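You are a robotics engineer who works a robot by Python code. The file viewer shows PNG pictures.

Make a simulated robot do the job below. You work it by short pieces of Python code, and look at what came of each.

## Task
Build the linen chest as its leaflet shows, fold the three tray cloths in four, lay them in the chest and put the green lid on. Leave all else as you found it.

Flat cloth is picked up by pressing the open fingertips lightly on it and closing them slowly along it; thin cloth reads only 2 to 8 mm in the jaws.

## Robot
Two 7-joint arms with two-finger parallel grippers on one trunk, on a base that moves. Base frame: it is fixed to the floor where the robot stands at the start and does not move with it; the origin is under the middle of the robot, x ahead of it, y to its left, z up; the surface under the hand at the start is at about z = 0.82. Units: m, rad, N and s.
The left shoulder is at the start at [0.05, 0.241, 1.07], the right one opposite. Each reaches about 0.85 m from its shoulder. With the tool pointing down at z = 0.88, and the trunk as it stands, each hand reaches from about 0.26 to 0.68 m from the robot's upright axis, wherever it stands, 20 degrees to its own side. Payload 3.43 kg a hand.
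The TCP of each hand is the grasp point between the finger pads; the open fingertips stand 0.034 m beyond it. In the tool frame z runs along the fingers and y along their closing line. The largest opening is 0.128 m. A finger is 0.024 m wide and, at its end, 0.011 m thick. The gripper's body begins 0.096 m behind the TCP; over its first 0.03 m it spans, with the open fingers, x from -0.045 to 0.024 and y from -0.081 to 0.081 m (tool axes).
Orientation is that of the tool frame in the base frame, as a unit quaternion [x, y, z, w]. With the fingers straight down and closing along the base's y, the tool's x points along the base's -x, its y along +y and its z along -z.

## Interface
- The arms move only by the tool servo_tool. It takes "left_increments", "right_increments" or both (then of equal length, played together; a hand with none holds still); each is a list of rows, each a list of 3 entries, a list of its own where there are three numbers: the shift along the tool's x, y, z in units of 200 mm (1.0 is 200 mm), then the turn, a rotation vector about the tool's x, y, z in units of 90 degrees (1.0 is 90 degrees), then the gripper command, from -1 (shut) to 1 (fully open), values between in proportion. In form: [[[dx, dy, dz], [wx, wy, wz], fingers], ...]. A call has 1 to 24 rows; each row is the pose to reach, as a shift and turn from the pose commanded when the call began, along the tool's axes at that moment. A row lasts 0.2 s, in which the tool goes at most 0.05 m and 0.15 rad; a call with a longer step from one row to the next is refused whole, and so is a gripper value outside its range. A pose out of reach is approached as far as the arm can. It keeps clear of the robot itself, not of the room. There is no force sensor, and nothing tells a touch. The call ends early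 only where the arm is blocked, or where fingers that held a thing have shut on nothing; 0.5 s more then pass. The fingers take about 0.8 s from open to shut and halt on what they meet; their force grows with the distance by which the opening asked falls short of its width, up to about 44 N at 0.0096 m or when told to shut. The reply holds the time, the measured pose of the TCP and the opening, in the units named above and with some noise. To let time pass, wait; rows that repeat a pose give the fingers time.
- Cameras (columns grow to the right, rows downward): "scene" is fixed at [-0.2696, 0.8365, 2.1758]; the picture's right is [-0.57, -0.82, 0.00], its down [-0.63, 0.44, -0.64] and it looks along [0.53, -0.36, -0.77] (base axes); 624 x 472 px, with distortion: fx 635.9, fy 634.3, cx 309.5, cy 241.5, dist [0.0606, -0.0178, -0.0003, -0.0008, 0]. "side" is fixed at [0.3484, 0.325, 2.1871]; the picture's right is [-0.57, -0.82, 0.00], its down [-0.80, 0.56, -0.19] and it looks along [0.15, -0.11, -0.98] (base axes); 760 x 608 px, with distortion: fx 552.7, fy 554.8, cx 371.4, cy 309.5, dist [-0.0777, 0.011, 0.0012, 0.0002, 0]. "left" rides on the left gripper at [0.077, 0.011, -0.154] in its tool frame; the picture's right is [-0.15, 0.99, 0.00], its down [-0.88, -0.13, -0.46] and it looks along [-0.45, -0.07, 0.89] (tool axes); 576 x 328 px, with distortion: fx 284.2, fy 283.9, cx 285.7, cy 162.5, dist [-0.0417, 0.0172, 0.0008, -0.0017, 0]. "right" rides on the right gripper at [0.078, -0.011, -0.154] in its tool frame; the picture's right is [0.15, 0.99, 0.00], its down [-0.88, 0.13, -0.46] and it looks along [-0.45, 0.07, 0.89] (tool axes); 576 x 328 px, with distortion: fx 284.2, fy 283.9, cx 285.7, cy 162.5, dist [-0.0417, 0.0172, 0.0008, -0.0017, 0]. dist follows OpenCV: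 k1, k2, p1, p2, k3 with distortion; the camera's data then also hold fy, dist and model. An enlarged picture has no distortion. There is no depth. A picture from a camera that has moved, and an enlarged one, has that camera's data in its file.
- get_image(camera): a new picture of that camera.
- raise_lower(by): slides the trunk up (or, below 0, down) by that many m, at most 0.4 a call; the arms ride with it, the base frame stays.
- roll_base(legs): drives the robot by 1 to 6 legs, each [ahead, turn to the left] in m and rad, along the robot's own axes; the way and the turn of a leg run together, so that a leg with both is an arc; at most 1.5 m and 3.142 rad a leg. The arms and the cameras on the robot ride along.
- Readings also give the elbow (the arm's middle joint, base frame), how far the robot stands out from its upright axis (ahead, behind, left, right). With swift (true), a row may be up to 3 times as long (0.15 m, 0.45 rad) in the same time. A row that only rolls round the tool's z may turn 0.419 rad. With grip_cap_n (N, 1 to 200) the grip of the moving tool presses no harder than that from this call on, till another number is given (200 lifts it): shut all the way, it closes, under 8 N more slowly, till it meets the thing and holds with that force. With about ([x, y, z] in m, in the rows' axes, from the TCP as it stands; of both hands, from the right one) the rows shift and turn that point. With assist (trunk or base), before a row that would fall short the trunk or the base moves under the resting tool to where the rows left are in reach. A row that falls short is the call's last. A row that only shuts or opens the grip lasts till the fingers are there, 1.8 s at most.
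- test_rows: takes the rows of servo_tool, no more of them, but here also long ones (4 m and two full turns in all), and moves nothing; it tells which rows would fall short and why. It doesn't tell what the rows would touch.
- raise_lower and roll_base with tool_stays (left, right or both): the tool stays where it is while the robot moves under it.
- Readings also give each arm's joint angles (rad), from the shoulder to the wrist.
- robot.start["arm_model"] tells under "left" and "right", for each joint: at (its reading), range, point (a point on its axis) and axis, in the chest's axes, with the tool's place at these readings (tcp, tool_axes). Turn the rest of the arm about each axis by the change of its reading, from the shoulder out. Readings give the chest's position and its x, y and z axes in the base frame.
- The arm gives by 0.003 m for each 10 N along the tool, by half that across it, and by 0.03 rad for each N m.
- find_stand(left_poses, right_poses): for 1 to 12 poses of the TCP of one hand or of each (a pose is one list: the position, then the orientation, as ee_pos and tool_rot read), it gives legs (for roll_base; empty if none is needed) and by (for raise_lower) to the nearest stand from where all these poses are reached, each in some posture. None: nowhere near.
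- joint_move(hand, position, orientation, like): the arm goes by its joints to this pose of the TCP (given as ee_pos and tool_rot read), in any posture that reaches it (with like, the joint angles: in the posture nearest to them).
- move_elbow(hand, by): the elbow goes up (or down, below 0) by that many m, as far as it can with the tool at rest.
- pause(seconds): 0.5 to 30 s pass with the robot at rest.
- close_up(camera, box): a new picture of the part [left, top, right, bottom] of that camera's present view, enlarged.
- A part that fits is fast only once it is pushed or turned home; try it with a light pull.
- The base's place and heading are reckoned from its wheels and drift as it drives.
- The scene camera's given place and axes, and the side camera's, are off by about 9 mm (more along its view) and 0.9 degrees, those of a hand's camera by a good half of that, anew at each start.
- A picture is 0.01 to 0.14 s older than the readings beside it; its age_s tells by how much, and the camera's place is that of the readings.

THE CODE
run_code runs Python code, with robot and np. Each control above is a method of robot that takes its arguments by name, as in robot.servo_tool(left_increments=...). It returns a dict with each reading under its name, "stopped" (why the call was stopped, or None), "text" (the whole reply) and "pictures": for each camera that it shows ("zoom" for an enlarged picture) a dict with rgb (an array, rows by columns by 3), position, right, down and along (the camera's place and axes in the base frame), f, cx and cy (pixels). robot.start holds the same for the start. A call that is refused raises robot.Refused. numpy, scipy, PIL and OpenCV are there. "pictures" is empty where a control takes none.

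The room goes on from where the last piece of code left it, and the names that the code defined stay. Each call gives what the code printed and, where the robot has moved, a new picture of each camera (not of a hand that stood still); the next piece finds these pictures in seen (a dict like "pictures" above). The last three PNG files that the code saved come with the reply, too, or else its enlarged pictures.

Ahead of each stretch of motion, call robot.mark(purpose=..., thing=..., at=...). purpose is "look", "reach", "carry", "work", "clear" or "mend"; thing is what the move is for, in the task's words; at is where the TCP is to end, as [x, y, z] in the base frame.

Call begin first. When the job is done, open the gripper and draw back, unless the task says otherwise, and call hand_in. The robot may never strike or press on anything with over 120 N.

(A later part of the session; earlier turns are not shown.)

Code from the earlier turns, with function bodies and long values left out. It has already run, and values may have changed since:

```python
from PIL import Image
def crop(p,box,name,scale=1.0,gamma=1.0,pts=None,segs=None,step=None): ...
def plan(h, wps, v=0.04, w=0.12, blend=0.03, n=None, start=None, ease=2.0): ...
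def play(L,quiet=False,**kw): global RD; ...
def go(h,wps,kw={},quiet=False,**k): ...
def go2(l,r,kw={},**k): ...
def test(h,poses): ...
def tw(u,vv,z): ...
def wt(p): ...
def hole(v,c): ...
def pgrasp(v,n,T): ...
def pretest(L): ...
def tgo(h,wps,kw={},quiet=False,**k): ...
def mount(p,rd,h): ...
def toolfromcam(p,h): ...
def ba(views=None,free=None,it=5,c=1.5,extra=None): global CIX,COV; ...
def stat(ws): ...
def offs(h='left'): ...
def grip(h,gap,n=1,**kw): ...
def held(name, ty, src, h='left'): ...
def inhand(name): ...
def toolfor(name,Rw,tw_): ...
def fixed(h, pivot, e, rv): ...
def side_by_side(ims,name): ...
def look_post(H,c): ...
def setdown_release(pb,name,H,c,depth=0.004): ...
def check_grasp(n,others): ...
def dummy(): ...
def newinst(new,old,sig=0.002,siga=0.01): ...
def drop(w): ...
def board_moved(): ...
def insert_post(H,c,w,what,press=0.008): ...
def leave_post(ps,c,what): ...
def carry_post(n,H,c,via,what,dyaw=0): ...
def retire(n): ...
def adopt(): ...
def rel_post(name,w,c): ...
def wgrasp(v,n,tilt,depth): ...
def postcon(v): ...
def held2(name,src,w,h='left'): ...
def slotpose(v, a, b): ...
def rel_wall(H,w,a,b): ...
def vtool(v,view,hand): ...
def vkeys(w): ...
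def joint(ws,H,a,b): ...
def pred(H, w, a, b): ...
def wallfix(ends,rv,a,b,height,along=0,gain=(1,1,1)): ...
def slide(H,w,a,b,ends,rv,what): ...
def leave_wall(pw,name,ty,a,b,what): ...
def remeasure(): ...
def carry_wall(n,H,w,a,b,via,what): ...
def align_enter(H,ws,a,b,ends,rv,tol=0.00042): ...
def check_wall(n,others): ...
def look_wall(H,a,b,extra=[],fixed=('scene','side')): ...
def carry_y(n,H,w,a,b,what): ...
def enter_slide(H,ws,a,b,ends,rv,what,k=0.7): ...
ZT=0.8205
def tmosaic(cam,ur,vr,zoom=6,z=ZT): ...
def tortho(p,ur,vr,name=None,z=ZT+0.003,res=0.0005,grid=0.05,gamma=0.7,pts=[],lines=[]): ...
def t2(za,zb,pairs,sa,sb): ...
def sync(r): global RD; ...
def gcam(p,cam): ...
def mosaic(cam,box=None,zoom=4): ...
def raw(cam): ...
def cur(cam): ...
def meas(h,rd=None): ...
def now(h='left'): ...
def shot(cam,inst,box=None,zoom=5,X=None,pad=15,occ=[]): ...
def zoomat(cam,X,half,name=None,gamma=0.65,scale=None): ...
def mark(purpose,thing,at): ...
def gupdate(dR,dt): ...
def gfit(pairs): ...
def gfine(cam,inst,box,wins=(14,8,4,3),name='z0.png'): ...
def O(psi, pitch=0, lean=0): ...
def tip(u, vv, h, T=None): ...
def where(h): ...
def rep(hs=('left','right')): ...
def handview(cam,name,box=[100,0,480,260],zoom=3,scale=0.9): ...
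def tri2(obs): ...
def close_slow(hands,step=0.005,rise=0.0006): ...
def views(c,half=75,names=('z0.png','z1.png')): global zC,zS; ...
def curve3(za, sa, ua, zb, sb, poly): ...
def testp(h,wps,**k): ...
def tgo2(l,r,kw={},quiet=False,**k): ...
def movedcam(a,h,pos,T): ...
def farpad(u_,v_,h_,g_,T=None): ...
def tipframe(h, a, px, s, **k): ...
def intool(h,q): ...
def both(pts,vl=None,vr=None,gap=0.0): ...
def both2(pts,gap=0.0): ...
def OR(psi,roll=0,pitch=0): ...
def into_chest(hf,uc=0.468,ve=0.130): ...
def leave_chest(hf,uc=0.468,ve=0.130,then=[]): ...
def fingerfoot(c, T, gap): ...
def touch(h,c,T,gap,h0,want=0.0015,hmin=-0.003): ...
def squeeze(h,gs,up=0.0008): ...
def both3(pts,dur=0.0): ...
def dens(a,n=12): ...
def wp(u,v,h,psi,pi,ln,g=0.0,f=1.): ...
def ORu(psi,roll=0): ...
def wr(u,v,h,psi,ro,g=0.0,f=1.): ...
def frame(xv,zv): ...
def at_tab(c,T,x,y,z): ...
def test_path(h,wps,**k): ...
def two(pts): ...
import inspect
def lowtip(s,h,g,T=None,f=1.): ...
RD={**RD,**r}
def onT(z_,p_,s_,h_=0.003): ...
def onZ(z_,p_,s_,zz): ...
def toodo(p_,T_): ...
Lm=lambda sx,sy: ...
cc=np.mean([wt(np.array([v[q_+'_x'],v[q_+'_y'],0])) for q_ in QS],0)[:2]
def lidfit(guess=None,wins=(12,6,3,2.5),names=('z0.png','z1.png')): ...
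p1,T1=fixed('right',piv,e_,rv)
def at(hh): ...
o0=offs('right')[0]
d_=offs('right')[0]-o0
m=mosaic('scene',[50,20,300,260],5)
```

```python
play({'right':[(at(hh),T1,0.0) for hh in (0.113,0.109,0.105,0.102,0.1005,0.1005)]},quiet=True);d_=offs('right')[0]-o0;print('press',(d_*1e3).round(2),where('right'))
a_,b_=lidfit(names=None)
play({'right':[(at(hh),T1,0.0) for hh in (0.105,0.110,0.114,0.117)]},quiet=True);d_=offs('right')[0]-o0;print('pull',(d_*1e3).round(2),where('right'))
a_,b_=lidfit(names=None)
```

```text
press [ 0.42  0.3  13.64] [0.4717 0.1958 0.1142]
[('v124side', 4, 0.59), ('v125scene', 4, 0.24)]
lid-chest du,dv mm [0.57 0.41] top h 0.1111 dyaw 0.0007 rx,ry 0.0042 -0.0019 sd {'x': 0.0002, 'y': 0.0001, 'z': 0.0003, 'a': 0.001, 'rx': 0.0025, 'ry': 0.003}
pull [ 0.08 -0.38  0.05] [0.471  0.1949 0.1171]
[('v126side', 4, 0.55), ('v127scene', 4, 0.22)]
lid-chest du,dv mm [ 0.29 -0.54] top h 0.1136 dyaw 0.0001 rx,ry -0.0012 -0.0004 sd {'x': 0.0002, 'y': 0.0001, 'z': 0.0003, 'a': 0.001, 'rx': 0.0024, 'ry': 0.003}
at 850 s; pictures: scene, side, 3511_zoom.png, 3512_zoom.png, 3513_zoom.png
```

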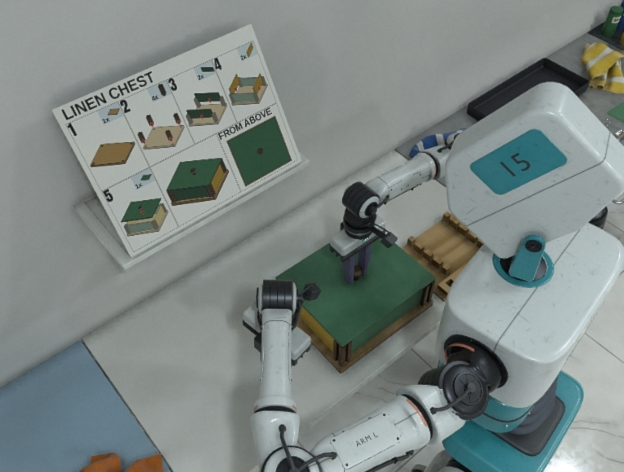

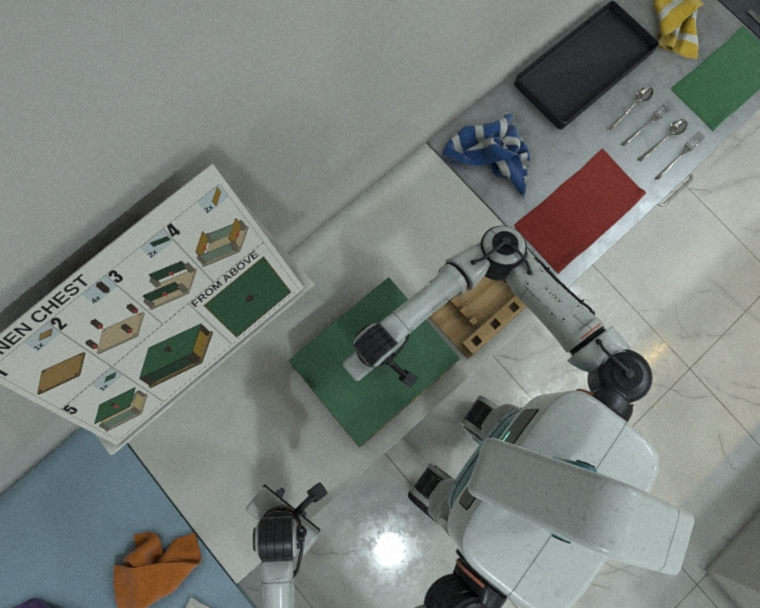

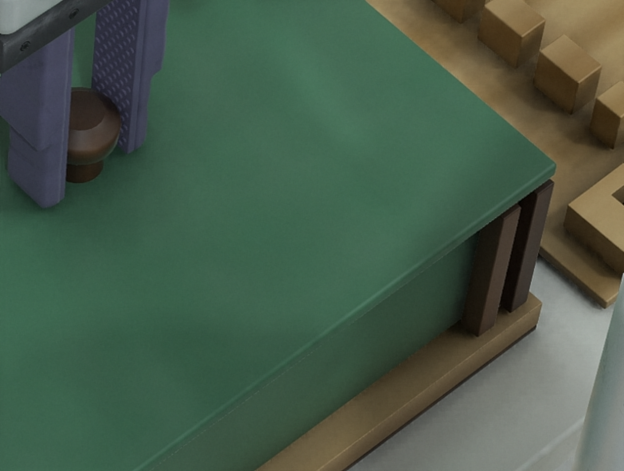

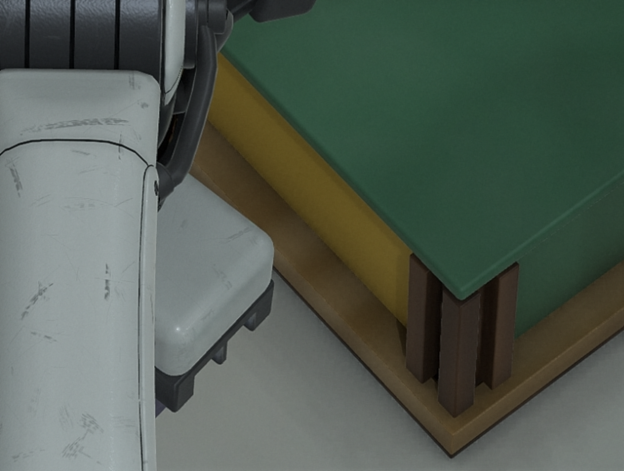

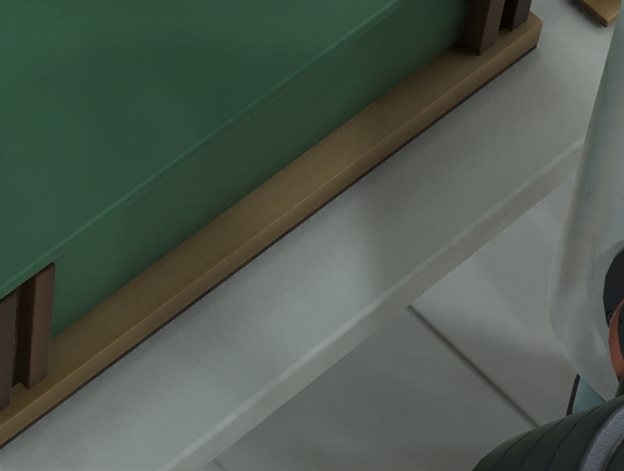

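```python
mark('carry','green lid',at(0.1135))
play({'right':[(at(hh),T1,0.0) for hh in (0.115,0.1135,0.113)]},quiet=True)
W=[(at(0.19),T1,0.075,0.8),wp(0.40,0.06,0.26,-10,0,5,g=0.09),wp(0.36,-0.08,0.27,-15,0,8,g=0.10)]
mark('clear','green lid',W[-1][0])
play({'right':[(at(0.1138),T1,0.05),(at(0.1142),T1,0.062),(at(0.1145),T1,0.062),(at(0.116),T1,0.062)]},quiet=True)
tgo('right',W,v=0.04,blend=0.04)
a_,b_=lidfit(guess=tw(*cc,ZT+0.111))
```

```text
right t=855.4 tip [ 0.3597 -0.0792  0.2703] err [-0.3  0.7  0.3] gap 0.0993 q [ 1.87  1.3  -1.17  2.5  -1.09  1.88 -1.41] elb [ 0.29 -0.36  1.25]
[('v128side', 4, 1.94), ('v129scene', 4, 0.55)]
lid-chest du,dv mm [0.48 0.83] top h 0.1113 dyaw -0.0012 rx,ry -0.0049 -0.0023 sd {'x': 0.0002, 'y': 0.0002, 'z': 0.0004, 'a': 0.0012, 'rx': 0.0028, 'ry': 0.0028}
at 855 s; pictures: scene, right, side, z0.png, z1.png
```

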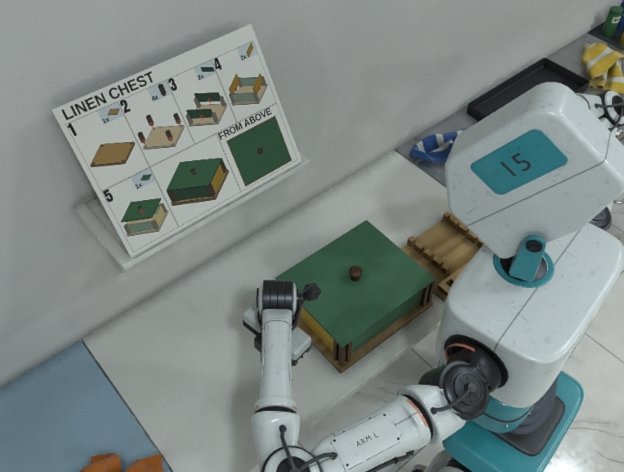

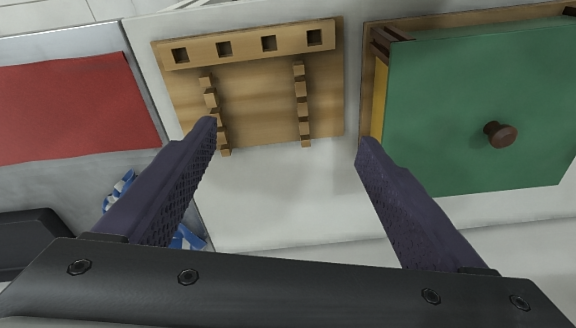

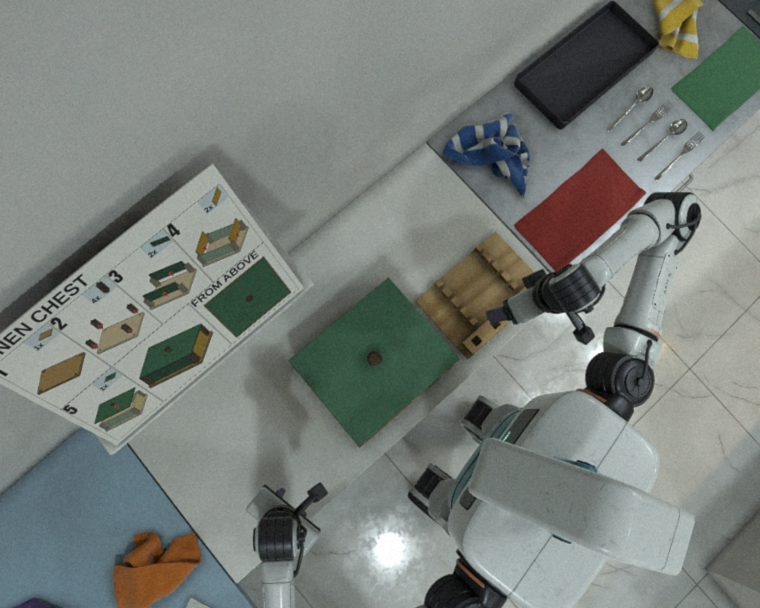

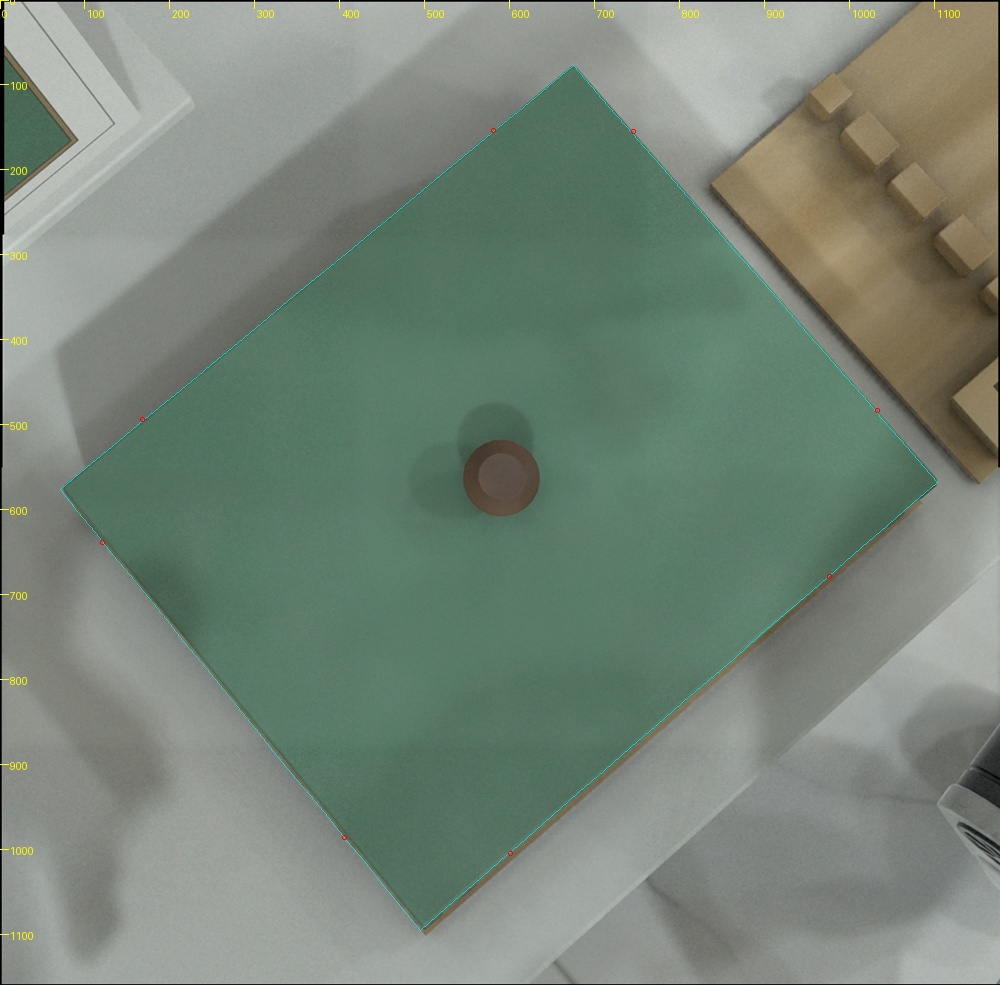

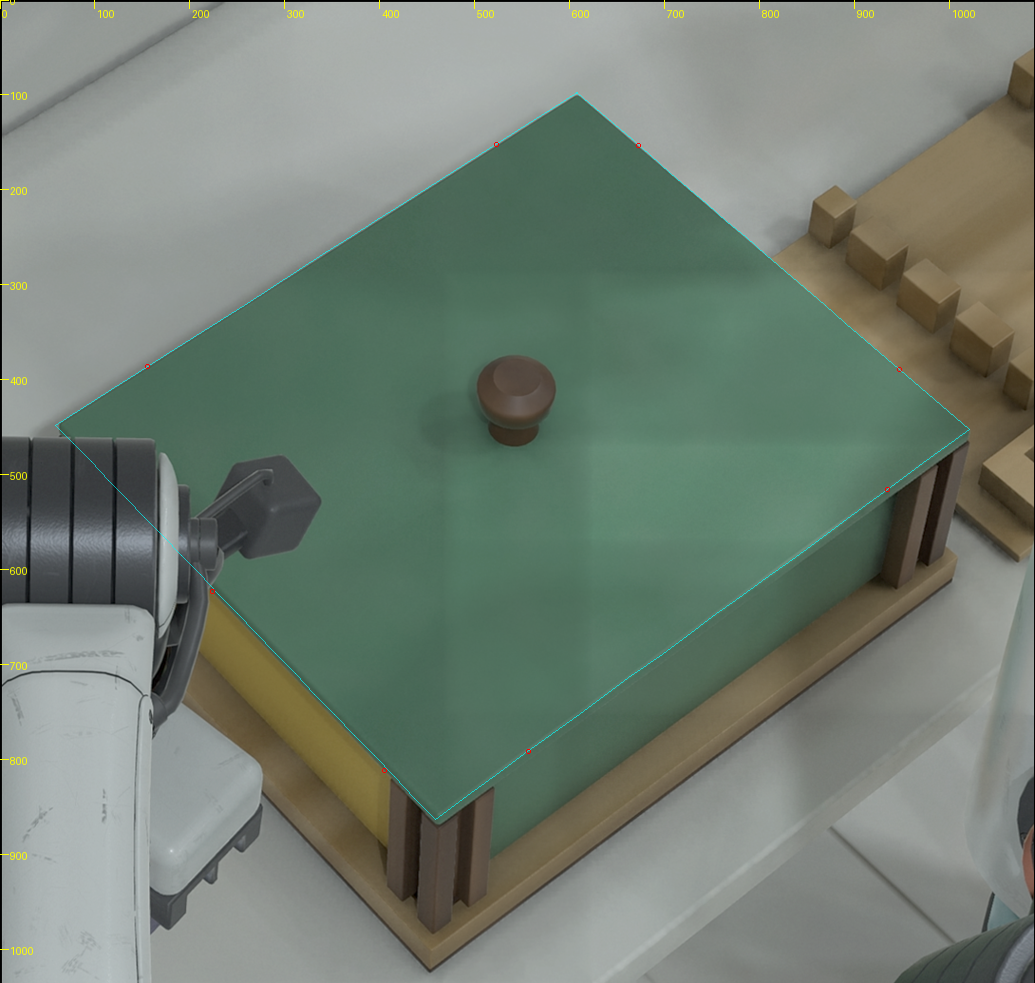

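```python
for i,c in enumerate(('side','scene')):
    A=np.asarray(robot.start['pictures'][c]['rgb']).astype(np.uint8);B=np.asarray(robot.get_image(camera=c)['pictures'][c]['rgb']).astype(np.uint8)
    Image.fromarray(np.concatenate([A,B],1)).save(f'z{i}.png')
rep()
```

```text
left t=855.4 tip [0.3607 0.5192 0.1996] err [ 0.2  0.4 -0.2] gap 0.0399 q [ 2.03  1.26 -1.82  2.14 -1.42  1.6  -0.71] elb [0.09 0.69 1.26]
right t=855.4 tip [ 0.3597 -0.0792  0.2703] err [-0.3  0.7  0.3] gap 0.0993 q [ 1.87  1.3  -1.17  2.5  -1.09  1.88 -1.41] elb [ 0.29 -0.36  1.25]
at 855 s; pictures: z0.png, z1.png
```

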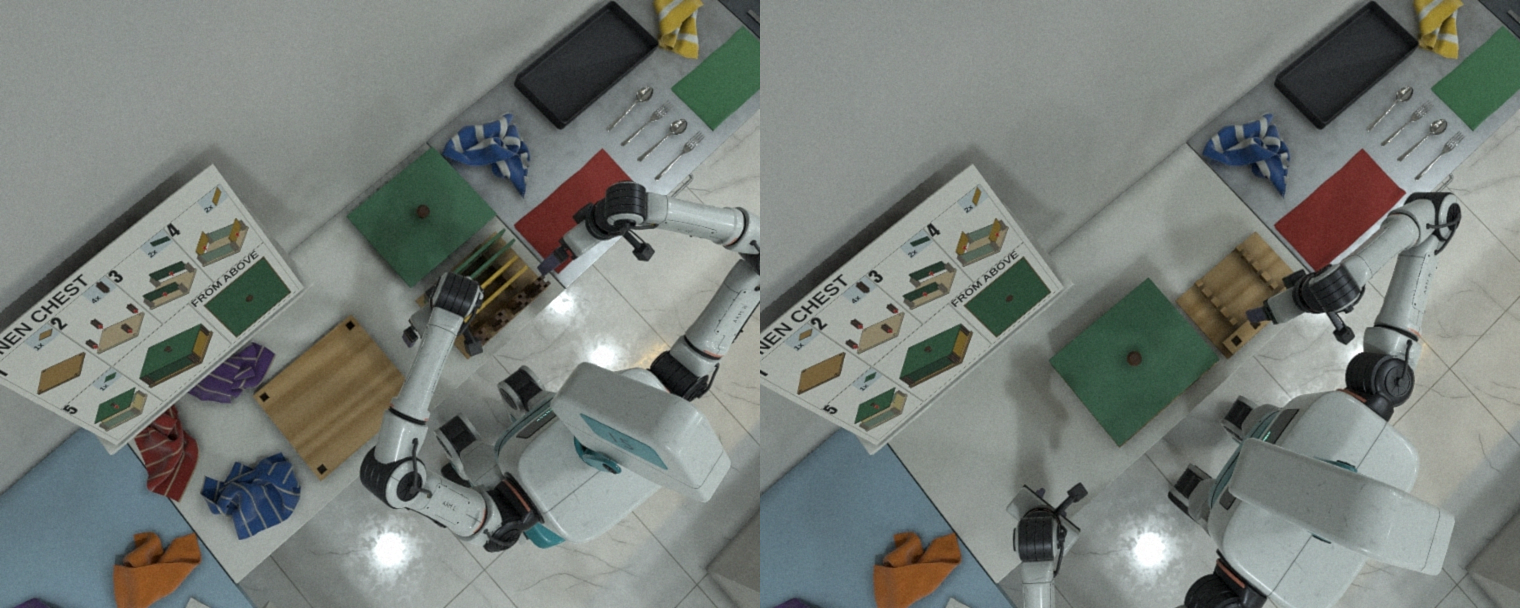

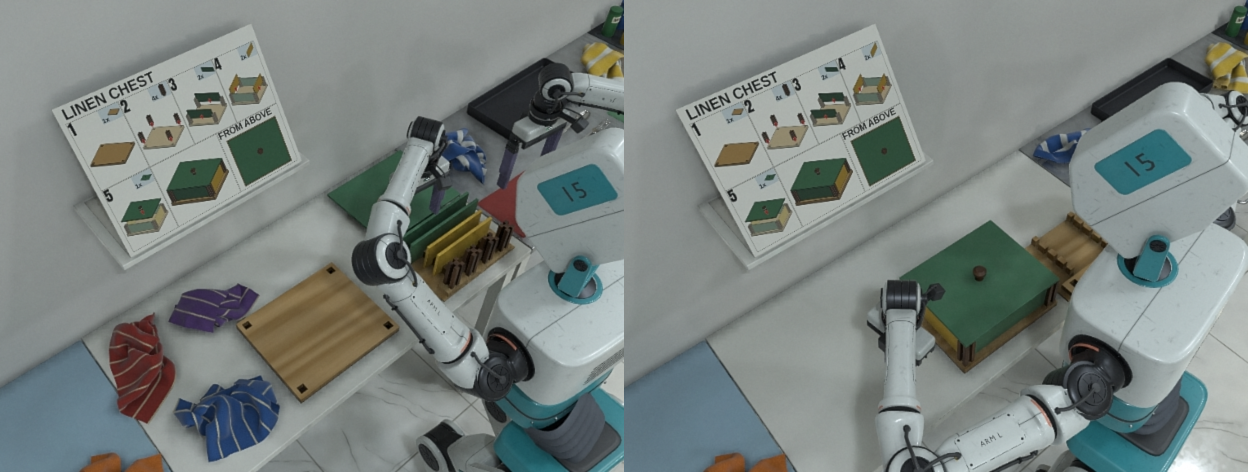

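Request:
hand_in()

```text
Handed in.
```

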